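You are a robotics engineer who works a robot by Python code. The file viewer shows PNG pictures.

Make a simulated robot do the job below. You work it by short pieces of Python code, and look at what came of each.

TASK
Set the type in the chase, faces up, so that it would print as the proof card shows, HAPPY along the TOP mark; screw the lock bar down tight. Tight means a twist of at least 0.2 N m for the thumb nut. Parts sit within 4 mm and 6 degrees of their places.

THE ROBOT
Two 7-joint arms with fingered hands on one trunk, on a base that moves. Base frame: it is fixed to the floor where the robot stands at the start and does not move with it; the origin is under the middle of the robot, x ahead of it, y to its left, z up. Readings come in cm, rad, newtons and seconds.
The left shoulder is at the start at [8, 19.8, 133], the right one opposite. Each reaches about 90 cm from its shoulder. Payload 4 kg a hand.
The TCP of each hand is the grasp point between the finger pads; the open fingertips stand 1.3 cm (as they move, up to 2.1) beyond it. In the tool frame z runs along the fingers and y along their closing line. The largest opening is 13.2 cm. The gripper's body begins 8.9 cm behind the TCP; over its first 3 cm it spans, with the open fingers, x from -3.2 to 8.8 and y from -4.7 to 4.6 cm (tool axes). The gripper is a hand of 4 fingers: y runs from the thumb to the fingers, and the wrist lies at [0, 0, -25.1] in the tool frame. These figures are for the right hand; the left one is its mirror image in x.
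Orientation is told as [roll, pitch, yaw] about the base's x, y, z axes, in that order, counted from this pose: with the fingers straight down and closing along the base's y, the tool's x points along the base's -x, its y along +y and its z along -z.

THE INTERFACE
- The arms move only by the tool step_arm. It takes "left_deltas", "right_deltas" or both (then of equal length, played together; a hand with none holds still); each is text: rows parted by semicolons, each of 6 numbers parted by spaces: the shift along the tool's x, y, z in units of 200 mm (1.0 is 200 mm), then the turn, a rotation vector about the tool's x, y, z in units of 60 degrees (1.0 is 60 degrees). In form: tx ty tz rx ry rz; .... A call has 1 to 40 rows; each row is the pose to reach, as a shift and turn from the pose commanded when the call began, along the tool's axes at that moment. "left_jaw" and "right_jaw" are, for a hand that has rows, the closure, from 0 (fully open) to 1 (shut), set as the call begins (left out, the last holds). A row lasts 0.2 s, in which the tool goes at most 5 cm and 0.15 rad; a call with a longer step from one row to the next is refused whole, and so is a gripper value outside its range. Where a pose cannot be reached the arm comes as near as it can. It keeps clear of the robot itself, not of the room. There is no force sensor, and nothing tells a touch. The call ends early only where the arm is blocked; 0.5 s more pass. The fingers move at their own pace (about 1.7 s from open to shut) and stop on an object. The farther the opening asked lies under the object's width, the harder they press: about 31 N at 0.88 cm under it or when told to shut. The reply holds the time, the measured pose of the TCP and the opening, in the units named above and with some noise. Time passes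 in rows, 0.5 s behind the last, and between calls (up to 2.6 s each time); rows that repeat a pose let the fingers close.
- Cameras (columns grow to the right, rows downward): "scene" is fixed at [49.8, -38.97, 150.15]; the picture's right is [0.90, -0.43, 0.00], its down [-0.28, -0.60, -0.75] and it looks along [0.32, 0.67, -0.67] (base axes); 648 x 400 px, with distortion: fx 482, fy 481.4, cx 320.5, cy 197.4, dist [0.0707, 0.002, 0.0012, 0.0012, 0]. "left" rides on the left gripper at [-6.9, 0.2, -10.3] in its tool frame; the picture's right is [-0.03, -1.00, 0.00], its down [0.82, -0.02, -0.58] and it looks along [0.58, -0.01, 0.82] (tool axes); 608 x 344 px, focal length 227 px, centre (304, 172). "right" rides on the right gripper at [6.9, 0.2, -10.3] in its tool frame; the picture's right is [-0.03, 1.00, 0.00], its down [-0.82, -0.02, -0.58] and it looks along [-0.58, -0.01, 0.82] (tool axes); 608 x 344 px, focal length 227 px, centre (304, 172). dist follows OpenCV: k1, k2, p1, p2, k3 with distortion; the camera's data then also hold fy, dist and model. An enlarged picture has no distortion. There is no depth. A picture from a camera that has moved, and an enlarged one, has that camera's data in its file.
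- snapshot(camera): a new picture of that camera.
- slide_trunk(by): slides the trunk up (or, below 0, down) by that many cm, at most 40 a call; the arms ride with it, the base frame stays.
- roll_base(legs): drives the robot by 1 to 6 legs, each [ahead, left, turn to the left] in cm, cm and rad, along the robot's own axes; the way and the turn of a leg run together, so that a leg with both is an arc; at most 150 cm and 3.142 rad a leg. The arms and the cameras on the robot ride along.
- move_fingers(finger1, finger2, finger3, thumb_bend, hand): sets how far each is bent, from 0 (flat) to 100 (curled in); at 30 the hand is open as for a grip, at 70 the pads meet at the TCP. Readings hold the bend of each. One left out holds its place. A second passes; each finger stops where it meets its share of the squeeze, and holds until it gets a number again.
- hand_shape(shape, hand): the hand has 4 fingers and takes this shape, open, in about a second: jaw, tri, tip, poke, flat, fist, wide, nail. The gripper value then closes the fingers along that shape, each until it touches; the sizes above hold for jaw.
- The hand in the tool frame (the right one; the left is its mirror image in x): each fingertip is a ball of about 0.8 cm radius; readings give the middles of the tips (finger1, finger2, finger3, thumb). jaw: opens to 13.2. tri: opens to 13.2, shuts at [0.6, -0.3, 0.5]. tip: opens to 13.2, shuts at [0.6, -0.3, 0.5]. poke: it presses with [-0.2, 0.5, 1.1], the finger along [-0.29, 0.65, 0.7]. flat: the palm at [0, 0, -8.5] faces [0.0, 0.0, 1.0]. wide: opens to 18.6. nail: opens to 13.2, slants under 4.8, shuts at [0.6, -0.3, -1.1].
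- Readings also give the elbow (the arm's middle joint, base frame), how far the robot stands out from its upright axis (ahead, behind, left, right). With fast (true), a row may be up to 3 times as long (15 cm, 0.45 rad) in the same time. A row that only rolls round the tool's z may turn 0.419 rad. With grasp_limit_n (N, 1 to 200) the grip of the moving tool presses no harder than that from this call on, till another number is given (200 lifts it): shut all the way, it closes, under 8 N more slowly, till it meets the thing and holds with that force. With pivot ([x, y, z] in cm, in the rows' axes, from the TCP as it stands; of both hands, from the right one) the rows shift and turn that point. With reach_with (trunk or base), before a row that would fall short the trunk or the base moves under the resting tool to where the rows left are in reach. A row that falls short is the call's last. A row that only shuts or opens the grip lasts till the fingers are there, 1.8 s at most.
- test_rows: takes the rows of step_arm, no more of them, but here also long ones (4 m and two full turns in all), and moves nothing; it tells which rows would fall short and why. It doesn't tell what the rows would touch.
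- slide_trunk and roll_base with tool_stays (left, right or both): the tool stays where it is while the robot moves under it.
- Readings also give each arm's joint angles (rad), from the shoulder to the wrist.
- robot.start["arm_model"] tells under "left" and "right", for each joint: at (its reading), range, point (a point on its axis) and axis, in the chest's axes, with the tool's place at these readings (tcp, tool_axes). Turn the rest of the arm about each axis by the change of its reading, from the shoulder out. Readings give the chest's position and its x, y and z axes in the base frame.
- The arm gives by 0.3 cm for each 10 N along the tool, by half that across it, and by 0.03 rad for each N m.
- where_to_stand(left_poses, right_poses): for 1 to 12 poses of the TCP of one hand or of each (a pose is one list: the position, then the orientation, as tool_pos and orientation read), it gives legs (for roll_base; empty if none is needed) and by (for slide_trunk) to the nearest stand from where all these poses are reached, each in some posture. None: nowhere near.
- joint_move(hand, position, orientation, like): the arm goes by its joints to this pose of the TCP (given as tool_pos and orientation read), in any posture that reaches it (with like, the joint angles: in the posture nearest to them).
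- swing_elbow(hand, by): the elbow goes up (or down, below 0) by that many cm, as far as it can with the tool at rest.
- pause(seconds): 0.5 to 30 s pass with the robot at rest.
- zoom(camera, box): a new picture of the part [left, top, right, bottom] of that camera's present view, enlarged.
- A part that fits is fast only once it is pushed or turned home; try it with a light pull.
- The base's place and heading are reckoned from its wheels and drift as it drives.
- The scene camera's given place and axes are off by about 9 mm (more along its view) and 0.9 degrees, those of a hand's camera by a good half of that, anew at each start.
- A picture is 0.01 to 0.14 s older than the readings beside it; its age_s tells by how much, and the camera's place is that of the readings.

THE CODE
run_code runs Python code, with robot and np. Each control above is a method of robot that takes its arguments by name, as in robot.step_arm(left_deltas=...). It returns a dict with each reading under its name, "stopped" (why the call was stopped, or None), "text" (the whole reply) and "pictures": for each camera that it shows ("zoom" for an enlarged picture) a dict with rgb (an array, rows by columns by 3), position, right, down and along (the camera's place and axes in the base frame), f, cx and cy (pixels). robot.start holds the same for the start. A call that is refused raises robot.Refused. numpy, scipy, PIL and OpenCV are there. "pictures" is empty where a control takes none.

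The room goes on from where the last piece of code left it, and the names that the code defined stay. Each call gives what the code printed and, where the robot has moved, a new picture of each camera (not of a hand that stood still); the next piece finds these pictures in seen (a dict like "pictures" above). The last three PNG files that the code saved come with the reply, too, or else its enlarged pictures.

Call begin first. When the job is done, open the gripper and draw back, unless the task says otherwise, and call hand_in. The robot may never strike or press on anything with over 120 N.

Request:
begin()

```text
The code runs in /workdir/runs/start0.
t: 0.0
left_tool_pos: [35.43, 40.47, 98.63]
left_orientation: [0.0, 0.0, 0.0]
left_width: 13.19
left_shape: jaw
left_bend: [30.0, 30.0, 30.0, 30.0]
left_fingertips: [[-1.83, 7.37, 0.44], [1.77, 7.47, 0.5], [1.86, -7.42, 0.44], [-1.85, -7.46, 0.53]]
left_joint angles: [0.648, -0.682, 1.662, 1.052, 1.194, -2.751, 2.117]
left_elbow: [12.24, 22.93, 113.52]
right_tool_pos: [45.59, -4.87, 98.67]
right_orientation: [0.0, 0.0, -0.001]
right_width: 13.21
right_shape: jaw
right_bend: [30.0, 30.0, 30.0, 30.0]
right_fingertips: [[1.81, 7.37, 0.49], [-1.83, 7.38, 0.49], [-1.84, -7.41, 0.51], [1.8, -7.39, 0.48]]
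right_joint angles: [-0.375, -0.3, 1.408, 0.953, 1.847, 2.861, 0.651]
right_elbow: [18.95, -15.65, 112.82]
trunk travel left (down, up): [-73.9, 10.1]
robot x, y, heading: [-0.05, -0.26, -0.002]
stands out: [51.8, 27.5, 48.9, 28.6]
chest position: [0.25, 0.13, 132.87]
chest axes: [[1.0, 0.0, -0.0015], [0.0, 1.0, -0.0007], [0.0015, 0.0007, 1.0]]
at 0 s; pictures: scene, right, left
```

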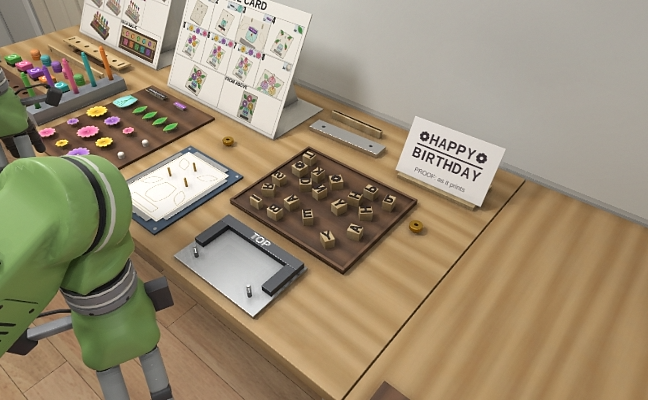

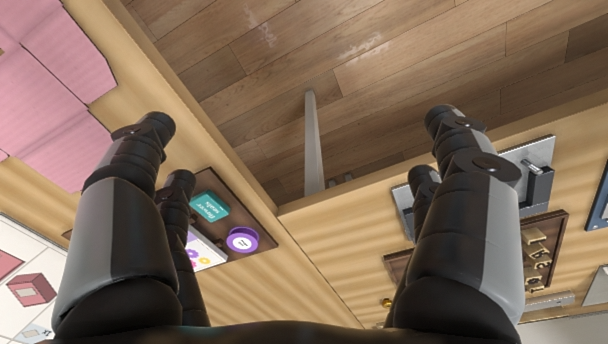

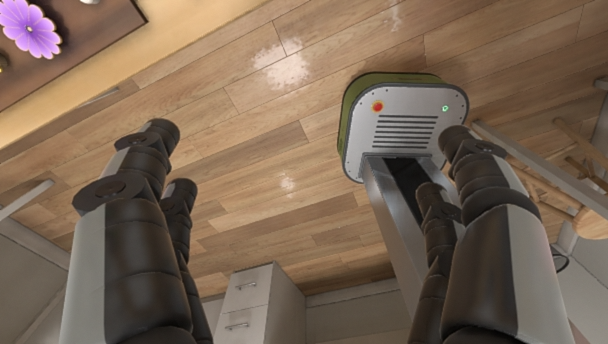

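```python
from PIL import Image
import json
print({k:(v if k not in('pictures','arm_model','text') else '...') for k,v in robot.start.items()})
print(robot.start['arm_model'])
for c,p in robot.start['pictures'].items():
    print(c,{k:v for k,v in p.items() if k!='rgb'})
def zs(cam,box,name):
    r=robot.zoom(camera=cam,box=box)
    p=r['pictures']['zoom']
    Image.fromarray(p['rgb']).save(name)
    return p
z1=zs('scene',[225,140,425,280],'z1.png')
z2=zs('scene',[165,205,315,325],'z2.png')
z3=zs('scene',[385,105,515,215],'z3.png')
print({k:v for k,v in z1.items() if k!='rgb'}, z1['rgb'].shape)
```

```text
{'stopped': None, 'text': '...', 't': 0.0, 'left_tool_pos': [35.43, 40.47, 98.63], 'left_orientation': [0.0, 0.0, 0.0], 'left_width': 13.19, 'left_shape': 'jaw', 'left_bend': [30.0, 30.0, 30.0, 30.0], 'left_fingertips': [[-1.83, 7.37, 0.44], [1.77, 7.47, 0.5], [1.86, -7.42, 0.44], [-1.85, -7.46, 0.53]], 'left_joint angles': [0.648, -0.682, 1.662, 1.052, 1.194, -2.751, 2.117], 'left_elbow': [12.24, 22.93, 113.52], 'right_tool_pos': [45.59, -4.87, 98.67], 'right_orientation': [0.0, 0.0, -0.001], 'right_width': 13.21, 'right_shape': 'jaw', 'right_bend': [30.0, 30.0, 30.0, 30.0], 'right_fingertips': [[1.81, 7.37, 0.49], [-1.83, 7.38, 0.49], [-1.84, -7.41, 0.51], [1.8, -7.39, 0.48]], 'right_joint angles': [-0.375, -0.3, 1.408, 0.953, 1.847, 2.861, 0.651], 'right_elbow': [18.95, -15.65, 112.82], 'trunk travel left (down, up)': [-73.9, 10.1], 'robot x, y, heading': [-0.05, -0.26, -0.002], 'stands out': [51.8, 27.5, 48.9, 28.6], 'chest position': [0.25, 0.13, 132.87], 'chest axes': [[1.0, 0.0, -0.0015], [0.0, 1.0, -0.0007], [0.0015, 0.0007, 1.0]], 'pictures': '...', 'arm_model': '...'}
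{'left': {'at': [0.64769, -0.6833, 1.66103, 1.05331, 1.19415, -2.75116, 2.11726], 'range': [[-1.8675, 1.8675], [-1.15192, 2.16421], [-0.45379, 1.65806], [0.03491, 2.56563], [-2.86234, 2.86234], [-2.86234, 2.86234], [-3.00197, 3.00197]], 'point': [[7.78, 19.65, 10.04], [7.8, 19.66, 0.04], [-0.64, 13.27, -13.0], [12.09, 22.89, -19.37], [20.34, 29.13, -18.25], [35.15, 40.34, -9.0], [35.16, 40.35, -16.0]], 'axis': [[-0.0015, -0.0007, 1.0], [0.6033, -0.7975, 0.0003], [0.6033, -0.7975, 0.0003], [0.6033, -0.7975, 0.0003], [-0.7138, -0.5402, -0.4456], [-0.4512, -0.7405, 0.4981], [-0.0023, -0.0015, 1.0]], 'slides': [False, False, False, False, False, False, False], 'tcp': [35.2, 40.38, -34.14], 'tool_axes': [[-1.0, 0.0001, -0.0023], [0.0001, 1.0, 0.0015], [0.0023, 0.0015, -1.0]]}, 'right': {'at': [-0.37525, -0.3002, 1.40848, 0.9533, 1.84656, 2.86059, 0.65118], 'range': [[-1.8675, 1.8675], [-1.15192, 2.16421], [-0.45379, 1.65806], [0.03491, 2.56563], [-2.86234, 2.86234], [-2.86234, 2.86234], [-3.00197, 3.00197]], 'point': [[7.78, -19.86, 10.02], [7.8, -19.85, 0.01], [3.2, -21.66, -16.04], [18.69, -15.56, -20.28], [28.28, -11.78, -18.84], [45.29, -5.08, -9.04], [45.31, -5.07, -16.04]], 'axis': [[0.0015, 0.0007, -1.0], [0.3665, -0.9304, -0.0001], [0.3665, -0.9304, -0.0001], [0.3665, -0.9304, -0.0001], [0.82, 0.3229, 0.4726], [0.6901, 0.5253, -0.4978], [0.0024, 0.0012, -1.0]], 'slides': [False, False, False, False, False, False, False], 'tcp': [45.35, -5.05, -34.17], 'tool_axes': [[-1.0, 0.0002, -0.0024], [0.0002, 1.0, 0.0012], [0.0024, 0.0012, -1.0]]}}
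scene {'position': array([ 49.8 , -38.97, 150.15]), 'right': array([ 0.9044, -0.4267,  0.    ]), 'down': array([-0.2843, -0.6025, -0.7458]), 'along': array([ 0.3183,  0.6745, -0.6662]), 'f': 482.0, 'cx': 320.5, 'cy': 197.4, 'fy': 481.4, 'dist': array([0.0707, 0.002 , 0.0012, 0.0012, 0.    ]), 'model': 'radial', 'age_s': 0.094}
right {'position': array([ 38.62,  -4.66, 109.11]), 'right': array([ 2.600e-02,  9.997e-01, -9.000e-04]), 'down': array([ 0.8161, -0.0207,  0.5775]), 'along': array([ 0.5773, -0.0158, -0.8164]), 'f': 226.9, 'cx': 304.0, 'cy': 172.0, 'age_s': 0.091}
left {'position': array([ 42.4 ,  40.63, 108.89]), 'right': array([ 2.520e-02, -9.997e-01, -9.000e-04]), 'down': array([-0.8157, -0.0211,  0.5781]), 'along': array([-0.5779, -0.0138, -0.816 ]), 'f': 226.9, 'cx': 304.0, 'cy': 172.0, 'age_s': 0.109}
{'position': array([ 49.8 , -38.97, 150.15]), 'right': array([ 0.9044, -0.4267,  0.    ]), 'down': array([-0.2843, -0.6025, -0.7458]), 'along': array([ 0.3183,  0.6745, -0.6662]), 'f': 1370.3, 'cx': 311.5, 'cy': 163.2, 'age_s': 0.094} (398, 648, 3)
at 0 s; pictures: z1.png, z2.png, z3.png
```

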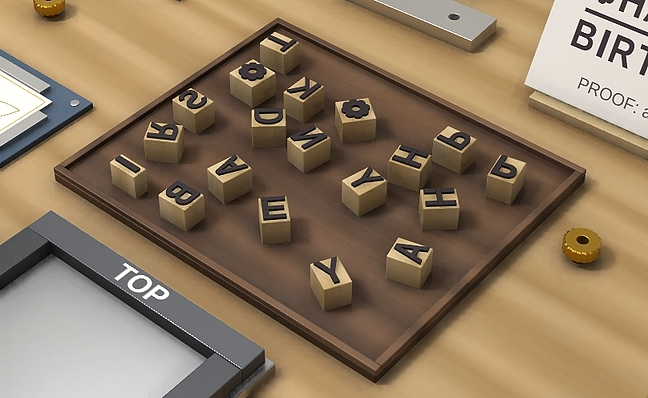

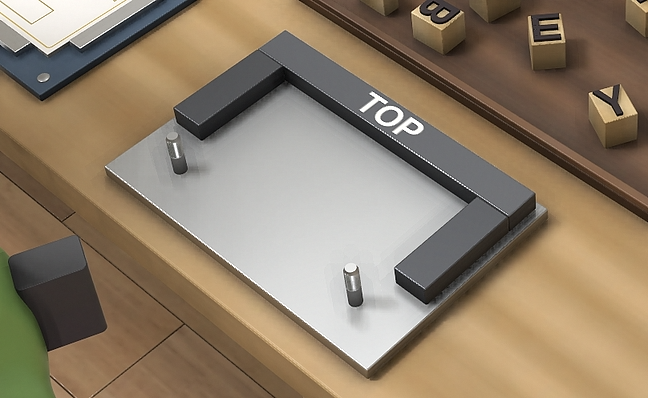

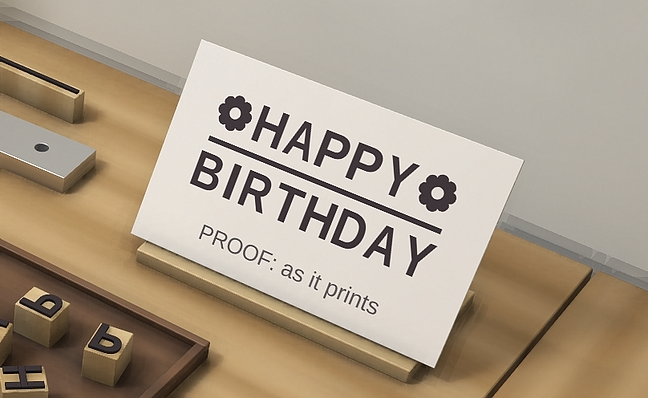

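```python
z4=zs('scene',[295,95,403,162],'z1.png')
z5=zs('scene',[245,145,353,225],'z2.png')
z6=zs('scene',[300,175,430,255],'z3.png')
```

```text
at 0 s; pictures: z1.png, z2.png, z3.png
```

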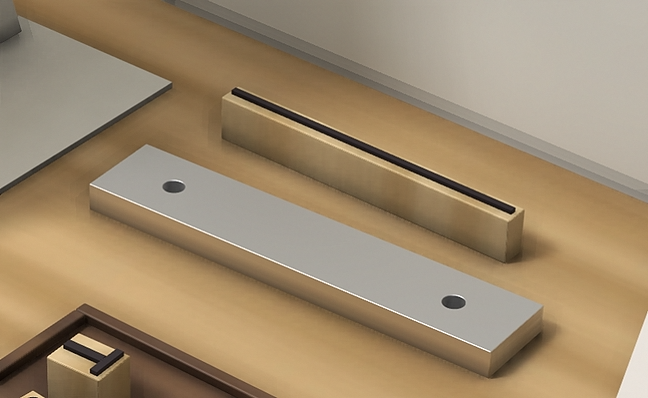

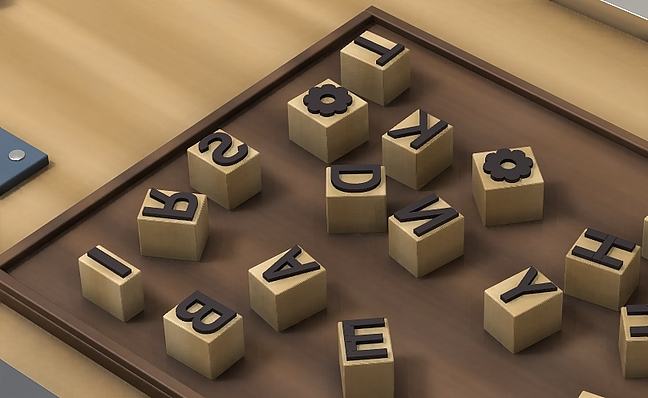

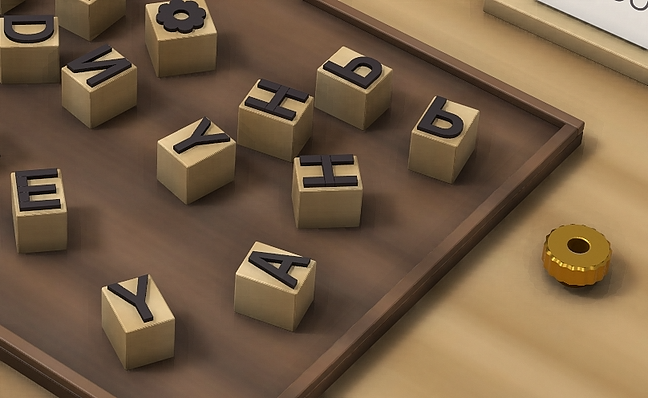

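```python
import cv2
from scipy.spatial.transform import Rotation as Rot
np.set_printoptions(precision=3,suppress=True,linewidth=160)
def ray(p,u,v):
    fy=p.get('fy',p['f'])
    if 'dist' in p and p['dist'] is not None:
        K=np.array([[p['f'],0,p['cx']],[0,fy,p['cy']],[0,0,1.]])
        x,y=cv2.undistortPoints(np.array([[[u,v]]],float),K,np.array(p['dist'],float))[0,0]
    else:
        x,y=(u-p['cx'])/p['f'],(v-p['cy'])/fy
    d=np.array(p['along'])+x*np.array(p['right'])+y*np.array(p['down'])
    return np.array(p['position'],float),d/np.linalg.norm(d)
def onz(p,u,v,z):
    o,d=ray(p,u,v); return o+d*(z-o[2])/d[2]
def tri(obs):
    A=np.zeros((3,3));b=np.zeros(3)
    rs=[ray(*o) for o in obs]
    for o,d in rs:
        M=np.eye(3)-np.outer(d,d);A+=M;b+=M@o
    X=np.linalg.solve(A,b)
    return X,[round(float(np.linalg.norm(np.cross(X-o,d))),2) for o,d in rs]
S0=robot.start['pictures']['scene'];R0=robot.start['pictures']['right']
print('table corner',tri([(S0,340,400),(R0,277,215)]))
print('tray corner',tri([(S0,345,274),(R0,383,256)]))
print('nut',tri([(S0,416,226),(R0,386,302)]))
print('chase corner',tri([(S0,254,318),(R0,393,188)]))
for n,(u,v) in dict(c1=(174,257),c2=(254,318),c3=(306,270),tr1=(231,201),tr2=(310,146),tr3=(418,200),tr4=(345,274),nut=(416,226),nut2=(229,141),bar=(347,139),rule=(357,125),e1=(130,250),e2=(340,400)).items():
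    print(n,onz(S0,u,v,76))
```

```text
table corner (array([ 66.523, -10.187,  81.792]), [0.27, 0.27])
tray corner (array([77.345,  9.294, 82.649]), [0.26, 0.26])
nut (array([95.033, 13.247, 83.161]), [0.07, 0.07])
chase corner (array([59.609,  7.231, 83.46 ]), [0.47, 0.47])
c1 [50.81  32.396 76.   ]
c2 [60.542 11.785 76.   ]
c3 [73.455 17.865 76.   ]
tr1 [66.198 43.722 76.   ]
tr2 [91.38  55.595 76.   ]
tr3 [105.018  25.787  76.   ]
tr4 [79.95  13.698 76.   ]
nut [99.906 18.93  76.   ]
nut2 [72.885 66.774 76.   ]
bar [101.62   54.276  76.   ]
rule [107.24   59.064  76.   ]
e1 [43.236 38.133 76.   ]
e2 [67.75  -8.005 76.   ]
at 0 s; pictures: none, as the robot has not moved
```

```python
for n,(u,v) in dict(c1=(174,257),c2=(254,318),c3=(306,270),tr1=(231,201),tr2=(310,146),tr3=(418,200),tr4=(345,274),nut=(416,226),nut2=(229,141),bar=(347,139),rule=(357,125),e1=(130,250),e2=(340,400),card1=(397,175),card2=(480,210)).items():
    print(n,onz(S0,u,v,82.3))
L0=robot.start['pictures']['left']
print('right table edge',onz(R0,277,212,82),onz(R0,120,0,82))
print('left table edge',onz(R0,290,205,82),onz(R0,607,85,82),onz(L0,0,165,82),onz(L0,265,0,82))
print('leg',onz(R0,310,92,0))
print('base',[onz(L0,*q,25) for q in [(345,80),(465,85),(345,180)]])
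for c in ['left','right']:
    Image.fromarray(robot.start['pictures'][c]['rgb']).resize((1216,688),Image.LANCZOS).save(c+'.png')
```

```text
c1 [50.725 26.333 82.3  ]
c2 [59.629  7.472 82.3  ]
c3 [71.446 13.036 82.3  ]
tr1 [64.805 36.696 82.3  ]
tr2 [87.847 47.56  82.3  ]
tr3 [100.327  20.285  82.3  ]
tr4 [77.389  9.224 82.3  ]
nut [95.649 14.011 82.3  ]
nut2 [70.924 57.79  82.3  ]
bar [97.217 46.354 82.3  ]
rule [102.36   50.735  82.3  ]
e1 [43.794 31.582 82.3  ]
e2 [ 66.225 -10.636  82.3  ]
card1 [100.8    29.243  82.3  ]
card2 [109.942  12.402  82.3  ]
right table edge [65.866 -9.912 82.   ] [ 37.27  -22.196  82.   ]
left table edge [64.325 -7.64  82.   ] [46.424 29.967 82.   ] [23.459 83.462 82.   ] [43.174 44.361 82.   ]
leg [69.667 -2.742  0.   ]
base [array([23.027, 25.786, 25.   ]), array([ 22.423, -17.144,  25.   ]), array([-21.073,  20.054,  25.   ])]
at 0 s; pictures: left.png, right.png
```

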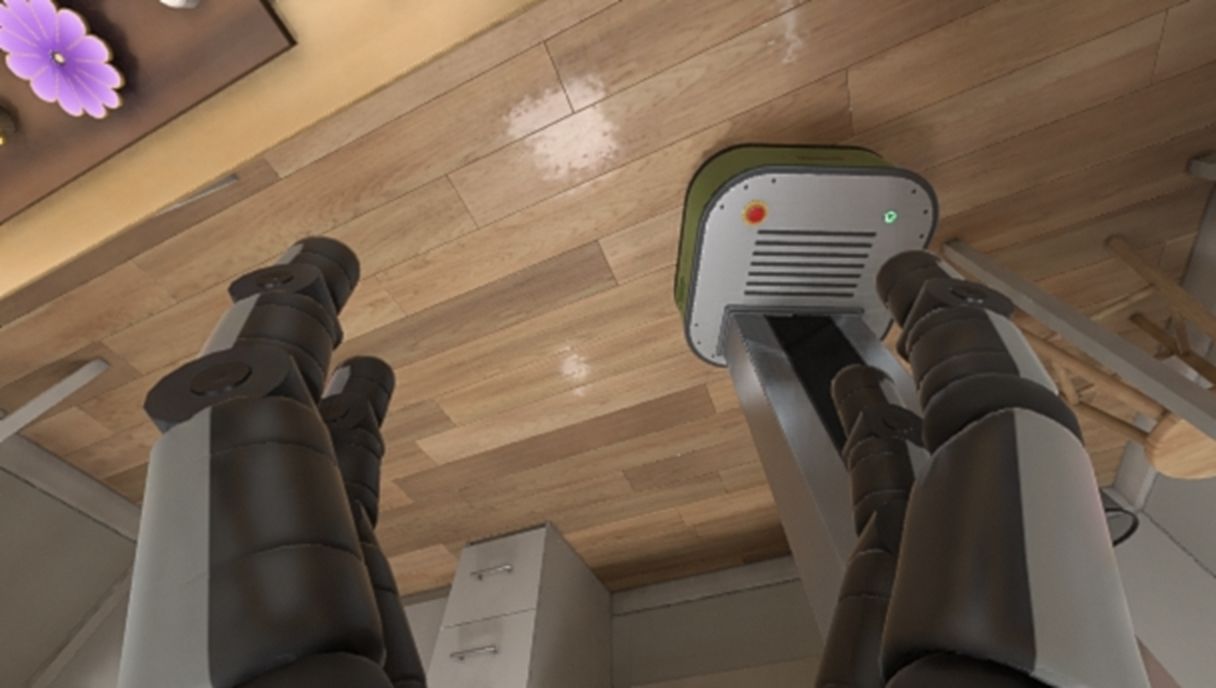

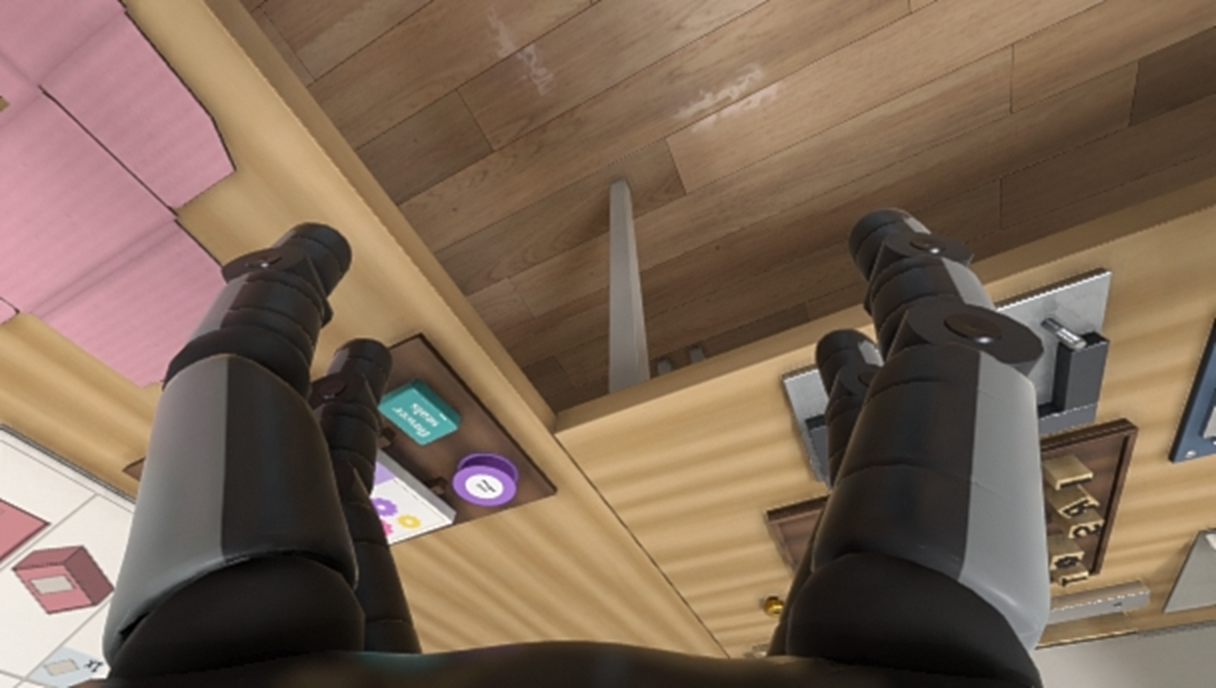

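```python
TH=0.441
RT=Rot.from_euler('z',TH).as_matrix()
def T2B(p): return RT@np.array(p,float)
def B2T(p): return RT.T@np.array(p,float)
RZ0=np.diag([-1.,1,-1])
def o2R(o): return Rot.from_euler('xyz',o).as_matrix()@RZ0
def R2o(R): return Rot.from_matrix(R@RZ0).as_euler('xyz')
def pose(u,v,z,yaw=0): return [float(x) for x in T2B([u,v,z])]+[0,0,float(TH+yaw)]
for name,ps in dict(tray=[pose(62,-16,84),pose(62,0,84),pose(96,0,84),pose(96,-22,84)],bar=[pose(107.7,0,84),pose(114,2,84)],both=[pose(62,-16,84),pose(62,0,84),pose(107.7,0,84),pose(114,2,84)]).items():
    for h in ['left','right']:
        r=robot.where_to_stand(**{h+'_poses':ps}); print(name,h,r['text'])
```

```text
tray left legs: [[45.0, 15.0, 0.0]]
by: 0.0
tray right legs: [[45.0, 30.0, 0.0]]
by: 0.0
bar left legs: [[45.0, 22.5, 0.0]]
by: -10.0
bar right legs: [[45.0, 45.0, 0.0], [0.0, 0.0, 0.262]]
by: -10.0
both left legs: [[45.0, 15.0, 0.0], [0.0, 0.0, -0.262]]
by: 0.0
both right legs: [[37.5, 60.0, 0.0], [0.0, 0.0, 0.262]]
by: -10.0
at 0 s; pictures: scene
```

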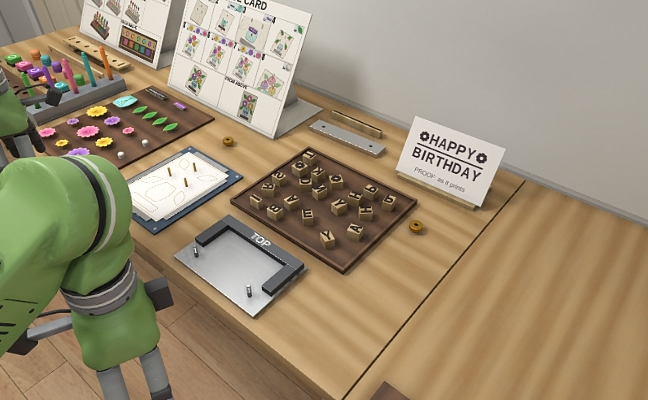

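```python
from scipy.optimize import least_squares
AM=robot.start['arm_model']
def fk(h,q,allp=False):
    m=AM[h];R=np.eye(3);t=np.zeros(3);pts=[]
    for i in range(7):
        a=np.array(m['axis'][i]);a=a/np.linalg.norm(a);p=np.array(m['point'][i])
        pts.append(R@p+t)
        Ri=Rot.from_rotvec(a*(q[i]-m['at'][i])).as_matrix()
        t=R@(p-Ri@p)+t;R=R@Ri
    P=R@np.array(m['tcp'])+t;RR=R@np.array(m['tool_axes']).T
    return (P,RR,pts) if allp else (P,RR)
def ik(h,P,R,q0=None):
    m=AM[h];rg=np.array(m['range']);q0=np.clip(np.array(m['at'] if q0 is None else q0),rg[:,0]+1e-3,rg[:,1]-1e-3)
    def f(q):
        p,r=fk(h,q);return np.r_[p-P,30*Rot.from_matrix(r@R.T).as_rotvec(),0.02*(q-q0)]
    s=least_squares(f,q0,bounds=(rg[:,0],rg[:,1]),max_nfev=60)
    return s.x,np.linalg.norm(s.fun[:6])
for dz in [-50,-45,-40,-35,-30,-25]:
    out=[]
    for d in [15,20,25,30,35,40,50,55,58,61,64]:
        q,e=ik('right',np.array([7.8+d,-19.85,dz]),o2R([0,0,0]));out.append('%d:%.1f'%(d,e))
    print(dz,out)
```

```text
-50 ['15:0.0', '20:0.0', '25:0.0', '30:0.0', '35:0.0', '40:0.0', '50:0.0', '55:0.0', '58:0.0', '61:0.9', '64:3.1']
-45 ['15:0.0', '20:0.0', '25:0.0', '30:0.0', '35:0.0', '40:0.0', '50:0.0', '55:0.0', '58:0.0', '61:0.0', '64:1.8']
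-40 ['15:0.0', '20:0.0', '25:0.0', '30:0.0', '35:0.0', '40:0.0', '50:0.0', '55:0.0', '58:0.0', '61:0.0', '64:0.8']
-35 ['15:2.1', '20:1.2', '25:0.0', '30:0.0', '35:0.0', '40:0.0', '50:0.0', '55:0.0', '58:0.0', '61:0.0', '64:0.1']
-30 ['15:5.7', '20:4.9', '25:2.7', '30:3.0', '35:2.3', '40:0.4', '50:0.0', '55:0.0', '58:0.0', '61:0.0', '64:0.0']
-25 ['15:9.2', '20:8.5', '25:6.3', '30:6.5', '35:6.0', '40:4.0', '50:0.0', '55:0.0', '58:0.0', '61:0.0', '64:0.0']
at 0 s; pictures: none, as the robot has not moved
```

```python
def show(r,keys=None):
    print('stopped:',r['stopped'])
    for k in (keys or ['t','left_tool_pos','left_orientation','right_tool_pos','right_orientation','robot x, y, heading','chest position','stands out']):
        print(' ',k,r.get(k))
r=robot.slide_trunk(by=8)
rem=B2T(T2B([31,6,0])-np.array([12,12,0]))
r=robot.roll_base(legs=[[12,12,0],[0,0,TH],[float(rem[0]),float(rem[1]),0]])
print(r['text'])
```

```text
t: 6.0
left_tool_pos: [40.86, 70.54, 106.68]
left_orientation: [0.0, 0.004, 0.437]
left_width: 13.19
left_shape: jaw
left_bend: [30.0, 30.0, 30.0, 30.0]
left_fingertips: [[-1.83, 7.37, 0.44], [1.77, 7.47, 0.5], [1.86, -7.42, 0.44], [-1.85, -7.46, 0.53]]
left_joint angles: [0.648, -0.688, 1.681, 1.038, 1.197, -2.754, 2.121]
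left_elbow: [27.21, 44.62, 121.46]
right_tool_pos: [69.41, 33.67, 106.63]
right_orientation: [-0.003, 0.004, 0.435]
right_width: 13.21
right_shape: jaw
right_bend: [30.0, 30.0, 30.0, 30.0]
right_fingertips: [[1.81, 7.37, 0.49], [-1.83, 7.38, 0.49], [-1.84, -7.41, 0.51], [1.8, -7.39, 0.48]]
right_joint angles: [-0.375, -0.305, 1.433, 0.934, 1.847, 2.861, 0.651]
right_elbow: [49.09, 12.8, 120.72]
trunk travel left (down, up): [-81.7, 2.3]
robot x, y, heading: [25.55, 18.88, 0.438]
stands out: [52.0, 27.5, 48.8, 28.6]
chest position: [26.09, 19.04, 140.77]
chest axes: [[0.9061, 0.423, -0.0031], [-0.423, 0.9061, -0.0007], [0.0025, 0.002, 1.0]]
at 6 s; pictures: scene, right, left
```

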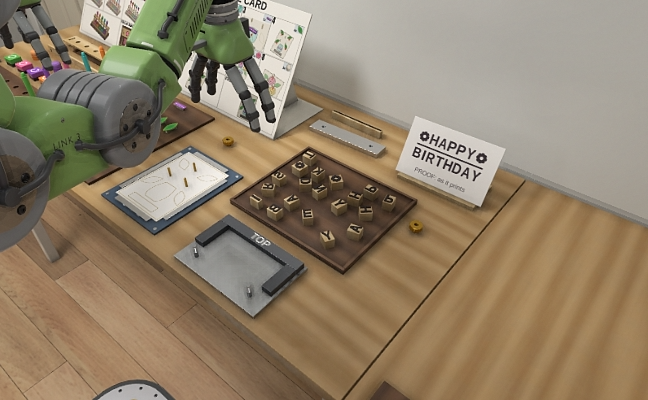

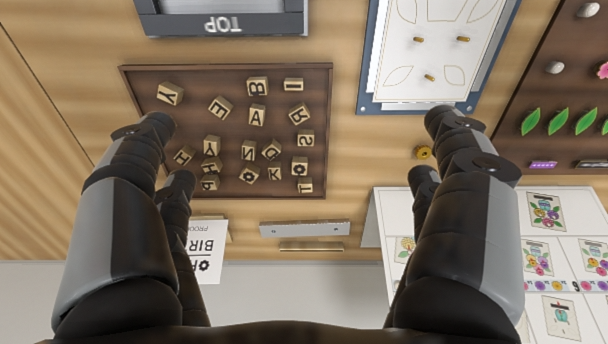

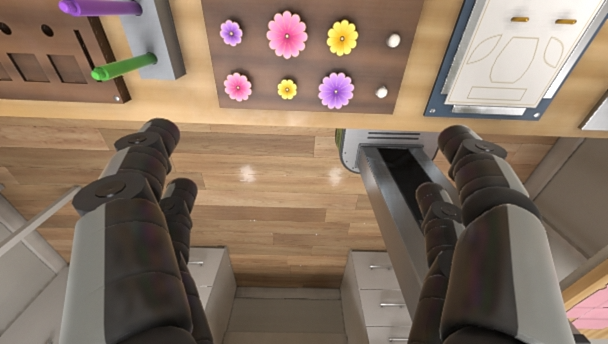

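```python
from scipy.spatial.transform import Slerp
LAST={'r':r}
def upd(r):
    LAST['r']=r; return r
def cur(h):
    r=LAST['r']; return np.array(r[h+'_tool_pos']),o2R(r[h+'_orientation'])
def mkrows(P0,R0,wps,step=3.5,rstep=0.13):
    rows=[];Pp,Rp=P0,R0
    for P,R in wps:
        rv=Rot.from_matrix(Rp.T@R).as_rotvec()
        n=max(1,int(np.ceil(max(np.linalg.norm(P-Pp)/step,np.linalg.norm(rv)/rstep)-1e-9)))
        for i in range(1,n+1):
            s=i/n;p=Pp+(P-Pp)*s;Ri=Rp@Rot.from_rotvec(rv*s).as_matrix()
            rows.append(np.r_[R0.T@(p-P0)/20,Rot.from_matrix(R0.T@Ri).as_rotvec()/(np.pi/3)])
        Pp,Rp=P,R
    return rows
def fmt(rows): return '; '.join(' '.join('%.5f'%x for x in row) for row in rows)
def send(h,rows,jaw=None,**kw):
    a={h+'_deltas':fmt(rows)}
    if jaw is not None:a[h+'_jaw']=float(jaw)
    r=upd(robot.step_arm(**a,**kw))
    if r['stopped']:print('STOPPED',r['stopped'])
    return r
def move(h,P,R=None,jaw=None,step=3.5,rstep=0.13,via=(),**kw):
    P0,R0=cur(h);R=R0 if R is None else R
    rows=mkrows(P0,R0,list(via)+[(np.array(P,float),R)],step,rstep)
    r=send(h,rows,jaw,**kw)
    p,rr=cur(h);e=p-P;er=np.linalg.norm(Rot.from_matrix(rr@R.T).as_rotvec())
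    if np.linalg.norm(e)>0.3 or er>0.02: print('move err',e,round(er,3))
    return r
def rel(h,d,jaw=None,step=3.5,hold=0,**kw):
    P0,R0=cur(h);rows=mkrows(P0,R0,[(P0+np.array(d,float),R0)],step)
    rows+=[rows[-1]]*hold
    return send(h,rows,jaw,**kw)
def grip(h,j,**kw): return send(h,[np.zeros(6)],j,**kw)
def RD(yaw,tilt=0): # hand down; yaw about table frame; tilt about tool y
    return o2R([0,0,TH+yaw])@Rot.from_euler('y',tilt).as_matrix()
def st(h):
    r=LAST['r'];P,R=cur(h)
    print(h,'T',B2T(P),'rpy',np.array(r[h+'_orientation'])-[0,0,TH],'w',r[h+'_width'],'q',r[h+'_joint angles'])
for shp in ['tip','nail','tri']:
    upd(robot.hand_shape(shape=shp,hand='right'))
    for j in [0,0.5,0.65,0.75,0.85,1.0]:
        r=grip('right',j)
        print(shp,j,r['right_width'],r['right_bend'],r['right_fingertips'])
        if j==0.75:
            a=np.vstack([r['pictures']['right']['rgb'],robot.zoom(camera='scene',box=[170,30,310,150])['pictures']['zoom']['rgb'][:,:608]]) if True else None
            Image.fromarray(a).save(shp+'.png')
```

```text
tip 0 13.21 [30.0, 30.0, 30.0, 30.0] [[1.81, 7.37, 0.49], [-1.83, 7.38, 0.49], [-1.84, -7.41, 0.51], [1.8, -7.39, 0.48]]
tip 0.5 6.51 [51.0, 51.0, 51.0, 50.0] [[1.75, 4.05, 0.52], [-1.81, 4.07, 0.5], [-1.79, -3.98, 0.49], [1.82, -4.14, 0.47]]
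tip 0.65 4.44 [57.0, 57.0, 57.0, 56.0] [[1.83, 3.0, 0.5], [-1.81, 3.05, 0.49], [-1.78, -3.06, 0.55], [1.79, -3.1, 0.54]]
tip 0.75 3.21 [60.0, 60.0, 60.0, 60.0] [[1.74, 2.4, 0.58], [-1.78, 2.38, 0.5], [-1.78, -2.37, 0.48], [1.8, -2.38, 0.48]]
Traceback (most recent call last):
  File "code8", line 48, in <module>
    a=np.vstack([r['pictures']['right']['rgb'],robot.zoom(camera='scene',box=[170,30,310,150])['pictures']['zoom']['rgb'][:,:608]]) if True else None
                 ~~~~~~~~~~~~~^^^^^^^^^
KeyError: 'right'
at 12 s; pictures: scene, right
```

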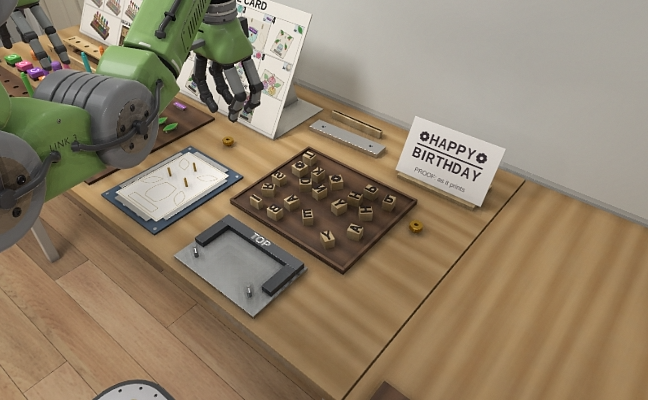

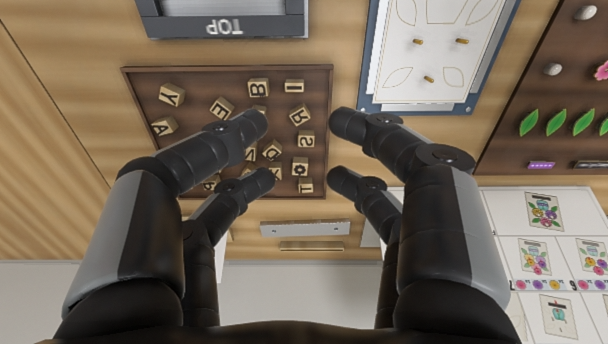

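```python
print(r['text'])
def snap(c):
    return robot.snapshot(camera=c)['pictures'][c]
for shp in ['tip','nail','tri']:
    r=upd(robot.hand_shape(shape=shp,hand='right'))
    print(r['right_shape'])
    ims=[]
    for j in [0.6,0.7,0.8,0.9,1.0]:
        r=grip('right',j)
        print(shp,j,r['right_width'],r['right_bend'],r['right_fingertips'])
        if j in(0.8,1.0):
            ims.append(snap('right')['rgb'])
    Image.fromarray(np.vstack(ims)).save(shp+'.png')
```

```text
t: 12.2
left_tool_pos: [40.67, 70.58, 106.62]
left_orientation: [0.0, 0.002, 0.437]
left_width: 13.19
left_shape: jaw
left_bend: [30.0, 30.0, 30.0, 30.0]
left_fingertips: [[-1.83, 7.37, 0.44], [1.77, 7.47, 0.5], [1.86, -7.42, 0.44], [-1.85, -7.46, 0.53]]
left_joint angles: [0.648, -0.688, 1.681, 1.038, 1.197, -2.754, 2.121]
left_elbow: [27.21, 44.62, 121.46]
right_tool_pos: [69.03, 33.53, 106.72]
right_orientation: [-0.003, 0.003, 0.435]
right_width: 3.21
right_shape: tip
right_bend: [60.0, 60.0, 60.0, 60.0]
right_fingertips: [[1.74, 2.4, 0.58], [-1.78, 2.38, 0.5], [-1.78, -2.37, 0.48], [1.8, -2.38, 0.48]]
right_joint angles: [-0.374, -0.312, 1.442, 0.932, 1.845, 2.862, 0.648]
right_elbow: [49.27, 12.52, 120.96]
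right joints allow a turn about the tool's z of: [2.269, -3.84]
trunk travel left (down, up): [-81.7, 2.3]
robot x, y, heading: [25.53, 18.87, 0.438]
stands out: [51.7, 27.5, 48.8, 28.6]
chest position: [25.95, 18.85, 140.76]
chest axes: [[0.9061, 0.4231, -0.0015], [-0.4231, 0.9061, -0.0007], [0.0011, 0.0013, 1.0]]
tip
tip 0.6 5.23 [54.0, 54.0, 54.0, 54.0] [[1.86, 3.47, 0.49], [-1.84, 3.4, 0.49], [-1.82, -3.41, 0.5], [1.79, -3.48, 0.54]]
tip 0.7 3.84 [58.0, 58.0, 58.0, 58.0] [[1.74, 2.74, 0.51], [-1.85, 2.76, 0.48], [-1.77, -2.69, 0.48], [1.87, -2.82, 0.51]]
tip 0.8 2.44 [63.0, 63.0, 63.0, 62.0] [[1.82, 1.9, 0.52], [-1.81, 2.04, 0.43], [-1.82, -2.0, 0.49], [1.75, -1.93, 0.55]]
tip 0.9 1.28 [67.0, 67.0, 67.0, 66.0] [[1.75, 1.39, 0.43], [-1.83, 1.41, 0.45], [-1.77, -1.34, 0.51], [1.79, -1.38, 0.53]]
tip 1.0 0.0 [71.0, 71.0, 71.0, 70.0] [[1.83, 0.58, 0.39], [-1.78, 0.53, 0.5], [-1.8, -0.41, 0.55], [1.82, -0.38, 0.49]]
nail
nail 0.6 5.22 [57.0, 58.0, 58.0, 40.0] [[1.82, 3.24, -0.79], [-1.78, 3.33, -0.79], [-1.79, -3.25, -0.83], [1.77, -3.39, -0.67]]
nail 0.7 4.06 [62.0, 62.0, 62.0, 47.0] [[1.74, 2.84, -1.11], [-1.78, 2.75, -1.1], [-1.8, -2.82, -1.03], [1.83, -2.88, -1.12]]
nail 0.8 2.49 [68.0, 68.0, 68.0, 52.0] [[1.79, 2.02, -1.18], [-1.79, 2.04, -1.07], [-1.78, -2.12, -1.15], [1.77, -2.09, -0.93]]
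nail 0.9 1.13 [72.0, 72.0, 72.0, 56.0] [[1.74, 1.37, -1.04], [-1.76, 1.43, -1.07], [-1.86, -1.38, -1.09], [1.79, -1.46, -1.07]]
nail 1.0 0.01 [76.0, 76.0, 76.0, 87.0] [[1.81, 0.45, -1.23], [-1.8, 0.47, -1.13], [-1.87, -0.48, -1.21], [1.87, -0.48, -1.15]]
tri
tri 0.6 5.2 [55.0, 54.0, 54.0, 54.0] [[1.78, 3.27, 0.49], [-1.84, 3.47, 0.58], [-1.82, -3.43, 0.48], [1.84, -3.5, 0.7]]
tri 0.7 3.83 [58.0, 58.0, 58.0, 59.0] [[1.81, 2.74, 0.47], [-1.78, 2.76, 0.45], [-1.78, -2.7, 0.42], [1.8, -2.77, 0.54]]
tri 0.8 2.71 [62.0, 62.0, 62.0, 62.0] [[1.81, 2.17, 0.51], [-1.84, 2.04, 0.61], [-1.77, -2.06, 0.45], [1.78, -2.27, 0.51]]
tri 0.9 1.19 [66.0, 66.0, 66.0, 67.0] [[1.8, 1.49, 0.48], [-1.75, 1.41, 0.51], [-1.79, -1.53, 0.51], [1.77, -1.38, 0.63]]
tri 1.0 0.01 [70.0, 70.0, 71.0, 70.0] [[1.77, 0.68, 0.64], [-1.76, 0.71, 0.46], [-1.84, -0.48, 0.52], [1.79, -0.44, 0.53]]
at 34 s; pictures: scene, right, tip.png, nail.png, tri.png
```

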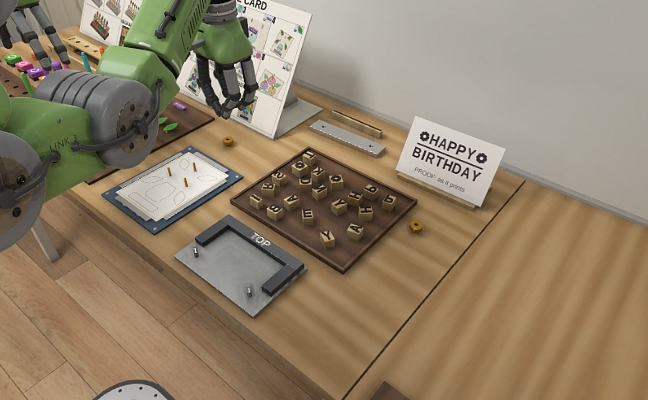

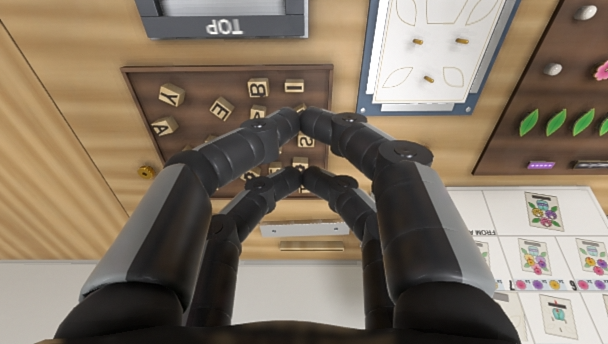

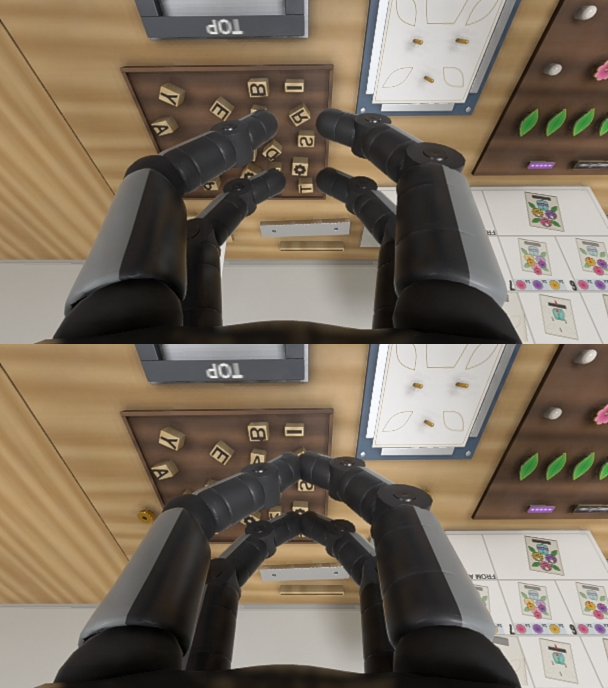

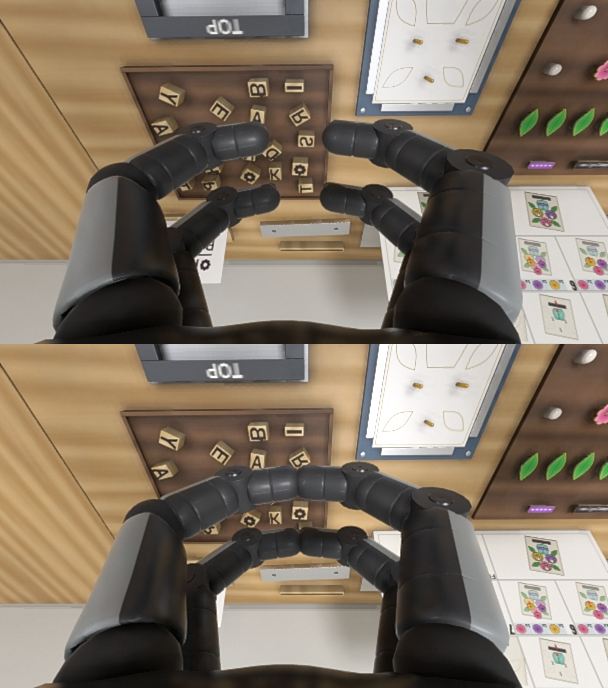

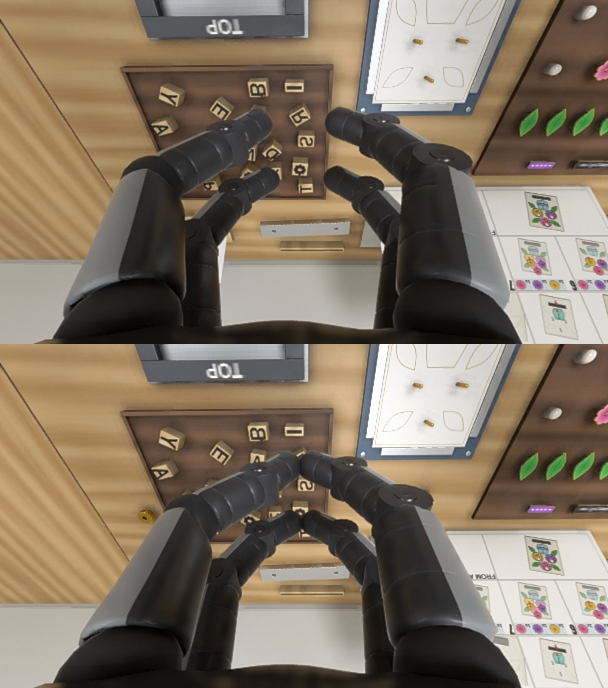

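```python
r=upd(robot.hand_shape(shape='jaw',hand='right'))
ims=[]
for f in [(60,0,0,60),(60,15,15,60),(62,100,100,62),(64,85,85,64)]:
    r=upd(robot.move_fingers(finger1=f[0],finger2=f[1],finger3=f[2],thumb_bend=f[3],hand='right'))
    r=upd(robot.pause(seconds=1))
    print(f,r['right_width'],r['right_bend'],r['right_fingertips'])
    a=snap('right')['rgb'];b=robot.zoom(camera='scene',box=[160,30,310,140])['pictures']['zoom']['rgb']
    ims.append(np.hstack([a,cv2.resize(b,(560,344))]))
Image.fromarray(np.vstack(ims)).save('f.png')
```

```text
(60, 0, 0, 60) 3.15 [60.0, 0.0, 0.0, 61.0] [[1.83, 2.39, 0.47], [-1.83, 10.32, -1.31], [-1.77, -10.3, -1.25], [1.73, -2.21, 0.29]]
(60, 15, 15, 60) 3.41 [60.0, 15.0, 16.0, 60.0] [[1.83, 2.39, 0.47], [-1.74, 9.02, -0.3], [-1.77, -8.85, -0.15], [1.8, -2.51, 0.51]]
(62, 100, 100, 62) 2.78 [62.0, 71.0, 71.0, 62.0] [[1.84, 2.23, 0.48], [-1.9, 0.64, 0.57], [-1.81, -0.46, 0.34], [1.79, -2.12, 0.49]]
(64, 85, 85, 64) 2.09 [64.0, 71.0, 74.0, 64.0] [[1.81, 1.8, 0.51], [-1.76, 0.69, 0.29], [-1.8, -0.32, -0.14], [1.79, -1.88, 0.51]]
at 44 s; pictures: scene, right, f.png
```

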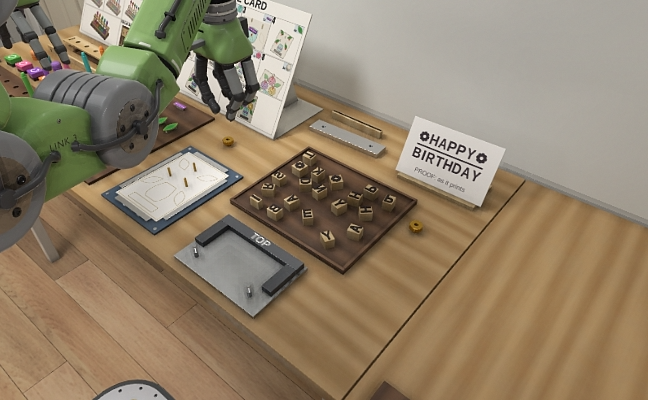

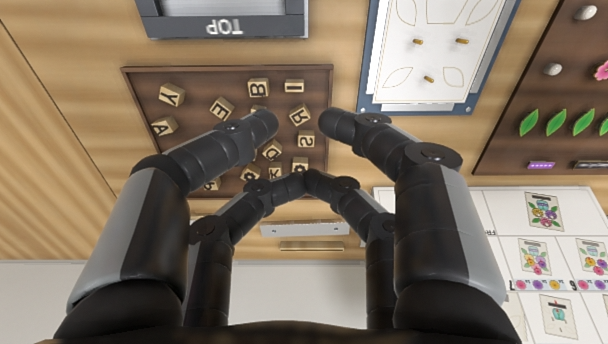

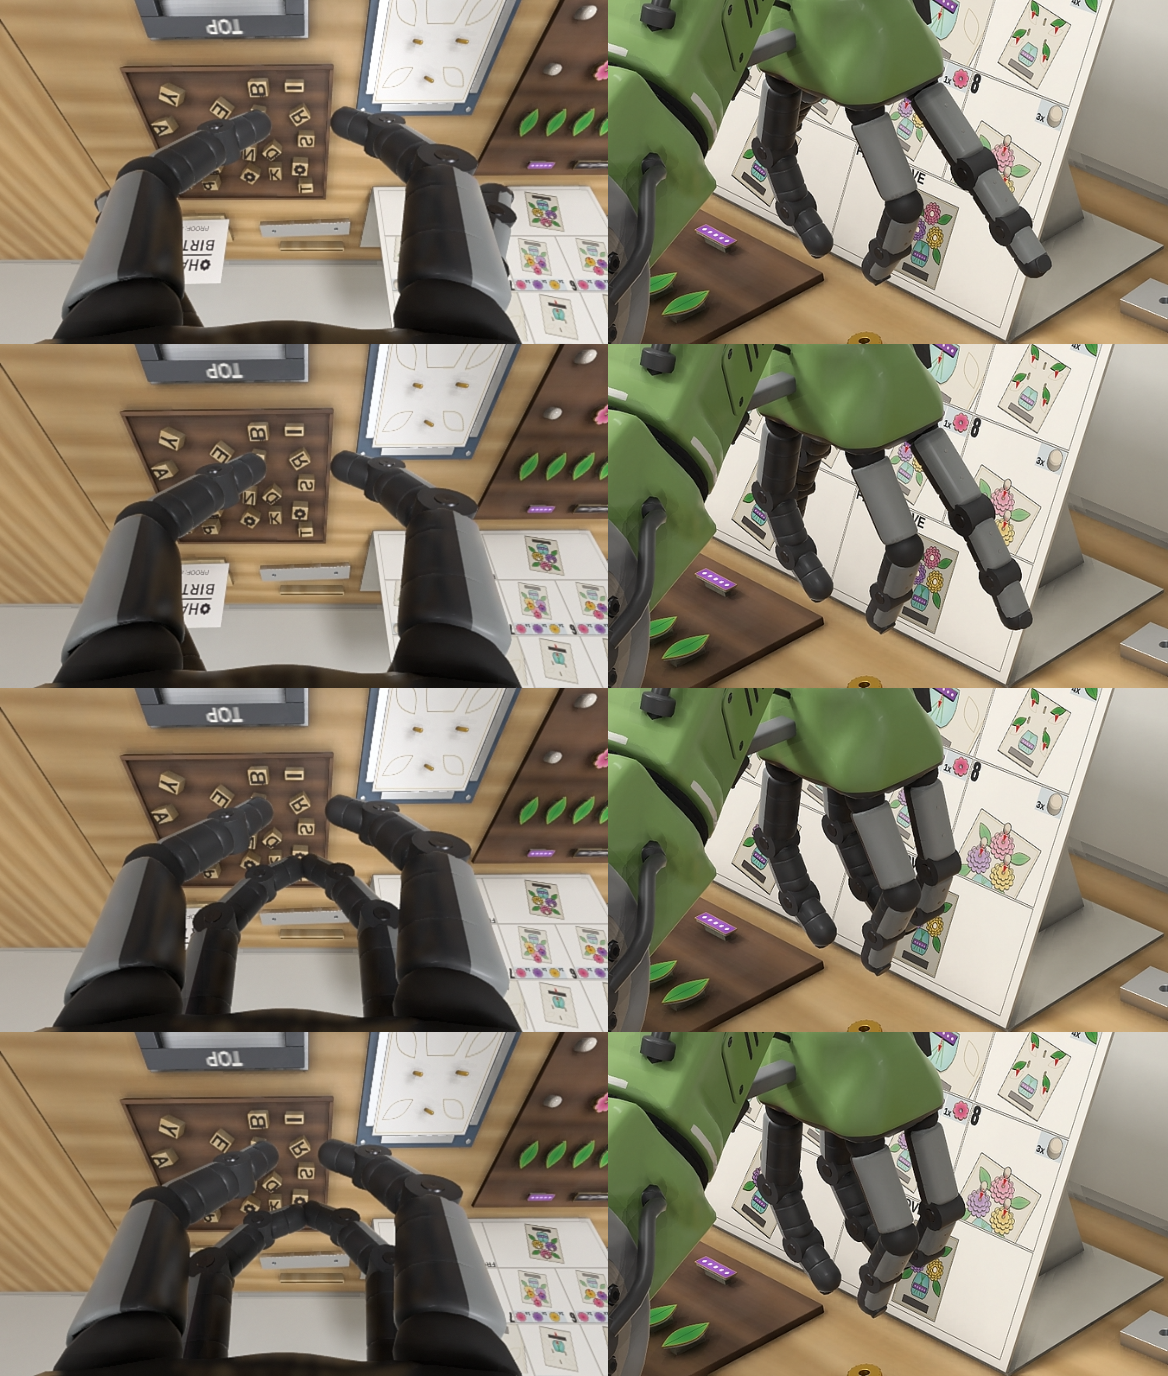

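```python
r=upd(robot.move_fingers(finger1=0,finger2=0,finger3=0,thumb_bend=0,hand='right'))
P,R=cur('left')
move('left',T2B([47,48,102]),RD(0))
st('left');st('right')
VIEWS=[]
def view(h='right',box=None,keep=None):
    r=upd(robot.snapshot(camera=h) if box is None else robot.zoom(camera=h,box=[int(b) for b in box]))
    p=dict(r['pictures'][h if box is None else 'zoom'])
    p['P']=np.array(r[h+'_tool_pos']);p['R']=o2R(r[h+'_orientation']);p['hand']=h
    return p
r=robot.snapshot(camera='right');print(r.keys());print(r['text'])
```

```text
move err [17.985  6.591  4.49 ] 0.004
left T [ 66.078  46.283 106.49 ] rpy [ 0.     0.002 -0.004] w 13.19 q [0.658, -0.723, 1.681, 1.073, 1.201, -2.759, 2.114]
right T [ 76.724   0.852 106.73 ] rpy [-0.001  0.003 -0.006] w 18.79 q [-0.374, -0.312, 1.442, 0.932, 1.845, 2.862, 0.648]
dict_keys(['stopped', 'text', 'taken', 'pictures'])
taken
at 47 s; pictures: scene, right, left
```

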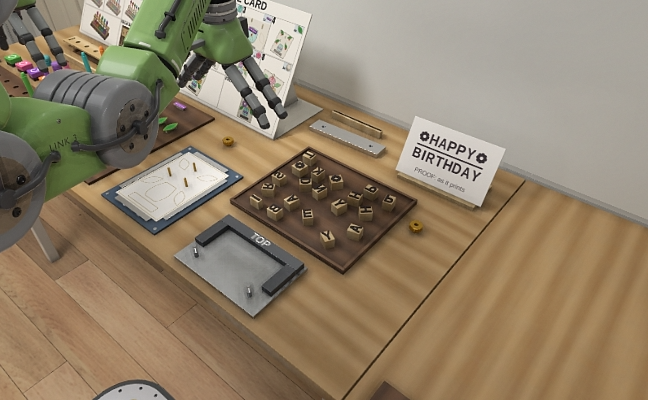

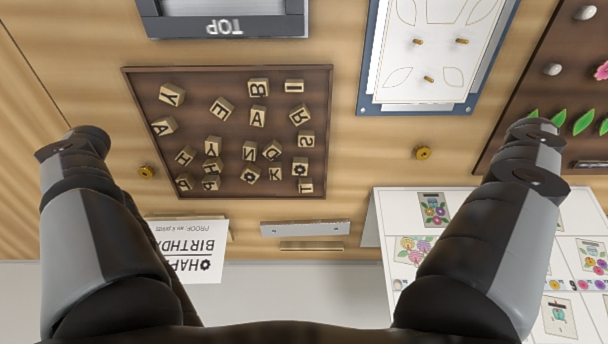

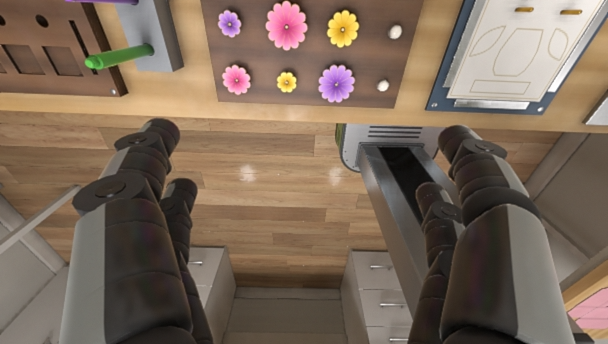

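```python
print(LAST['r']['text'])
P0,R0=cur('left')
rows=mkrows(P0,R0,[(P0+[0,0,-8],R0),(T2B([50,48,98]),R0)])
print(robot.test_rows(left_deltas=fmt(rows))['text'])
```

```text
t: 46.5
left_tool_pos: [40.0, 70.06, 106.49]
left_orientation: [0.0, 0.002, 0.437]
left_width: 13.19
left_shape: jaw
left_bend: [30.0, 30.0, 30.0, 30.0]
left_fingertips: [[-1.83, 7.37, 0.44], [1.77, 7.47, 0.5], [1.86, -7.42, 0.44], [-1.85, -7.46, 0.53]]
left_joint angles: [0.658, -0.723, 1.681, 1.073, 1.201, -2.759, 2.114]
left_elbow: [26.72, 44.49, 121.32]
left hand out of reach, approached as far as the arm can: row 1 (row 1: the arm would meet the robot's body; short by 2.8 cm and 0.0 rad)
right_tool_pos: [69.02, 33.52, 106.73]
right_orientation: [-0.001, 0.003, 0.435]
right_width: 18.79
right_shape: fingers
right_bend: [0.0, 0.0, 0.0, 2.0]
right_fingertips: [[1.76, 10.41, -1.31], [-1.88, 10.39, -1.35], [-1.8, -10.4, -1.28], [1.8, -9.86, -1.04]]
right_joint angles: [-0.374, -0.312, 1.442, 0.932, 1.845, 2.862, 0.648]
right_elbow: [49.27, 12.52, 120.96]
left joints allow a turn about the tool's z of: [5.061, -0.873]
trunk travel left (down, up): [-81.7, 2.3]
robot x, y, heading: [25.53, 18.87, 0.438]
stands out: [51.7, 27.5, 48.8, 28.7]
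chest position: [25.94, 18.84, 140.76]
chest axes: [[0.9061, 0.4231, -0.0014], [-0.4231, 0.9061, -0.0007], [0.001, 0.0012, 1.0]]
every row is in reach
left fingertips at the last pose, as now bent (base frame): [[23.3, 72.4, 97.7], [20.1, 70.8, 97.7], [26.3, 57.4, 97.7], [29.6, 59.0, 97.7]]
at 47 s; pictures: scene
```

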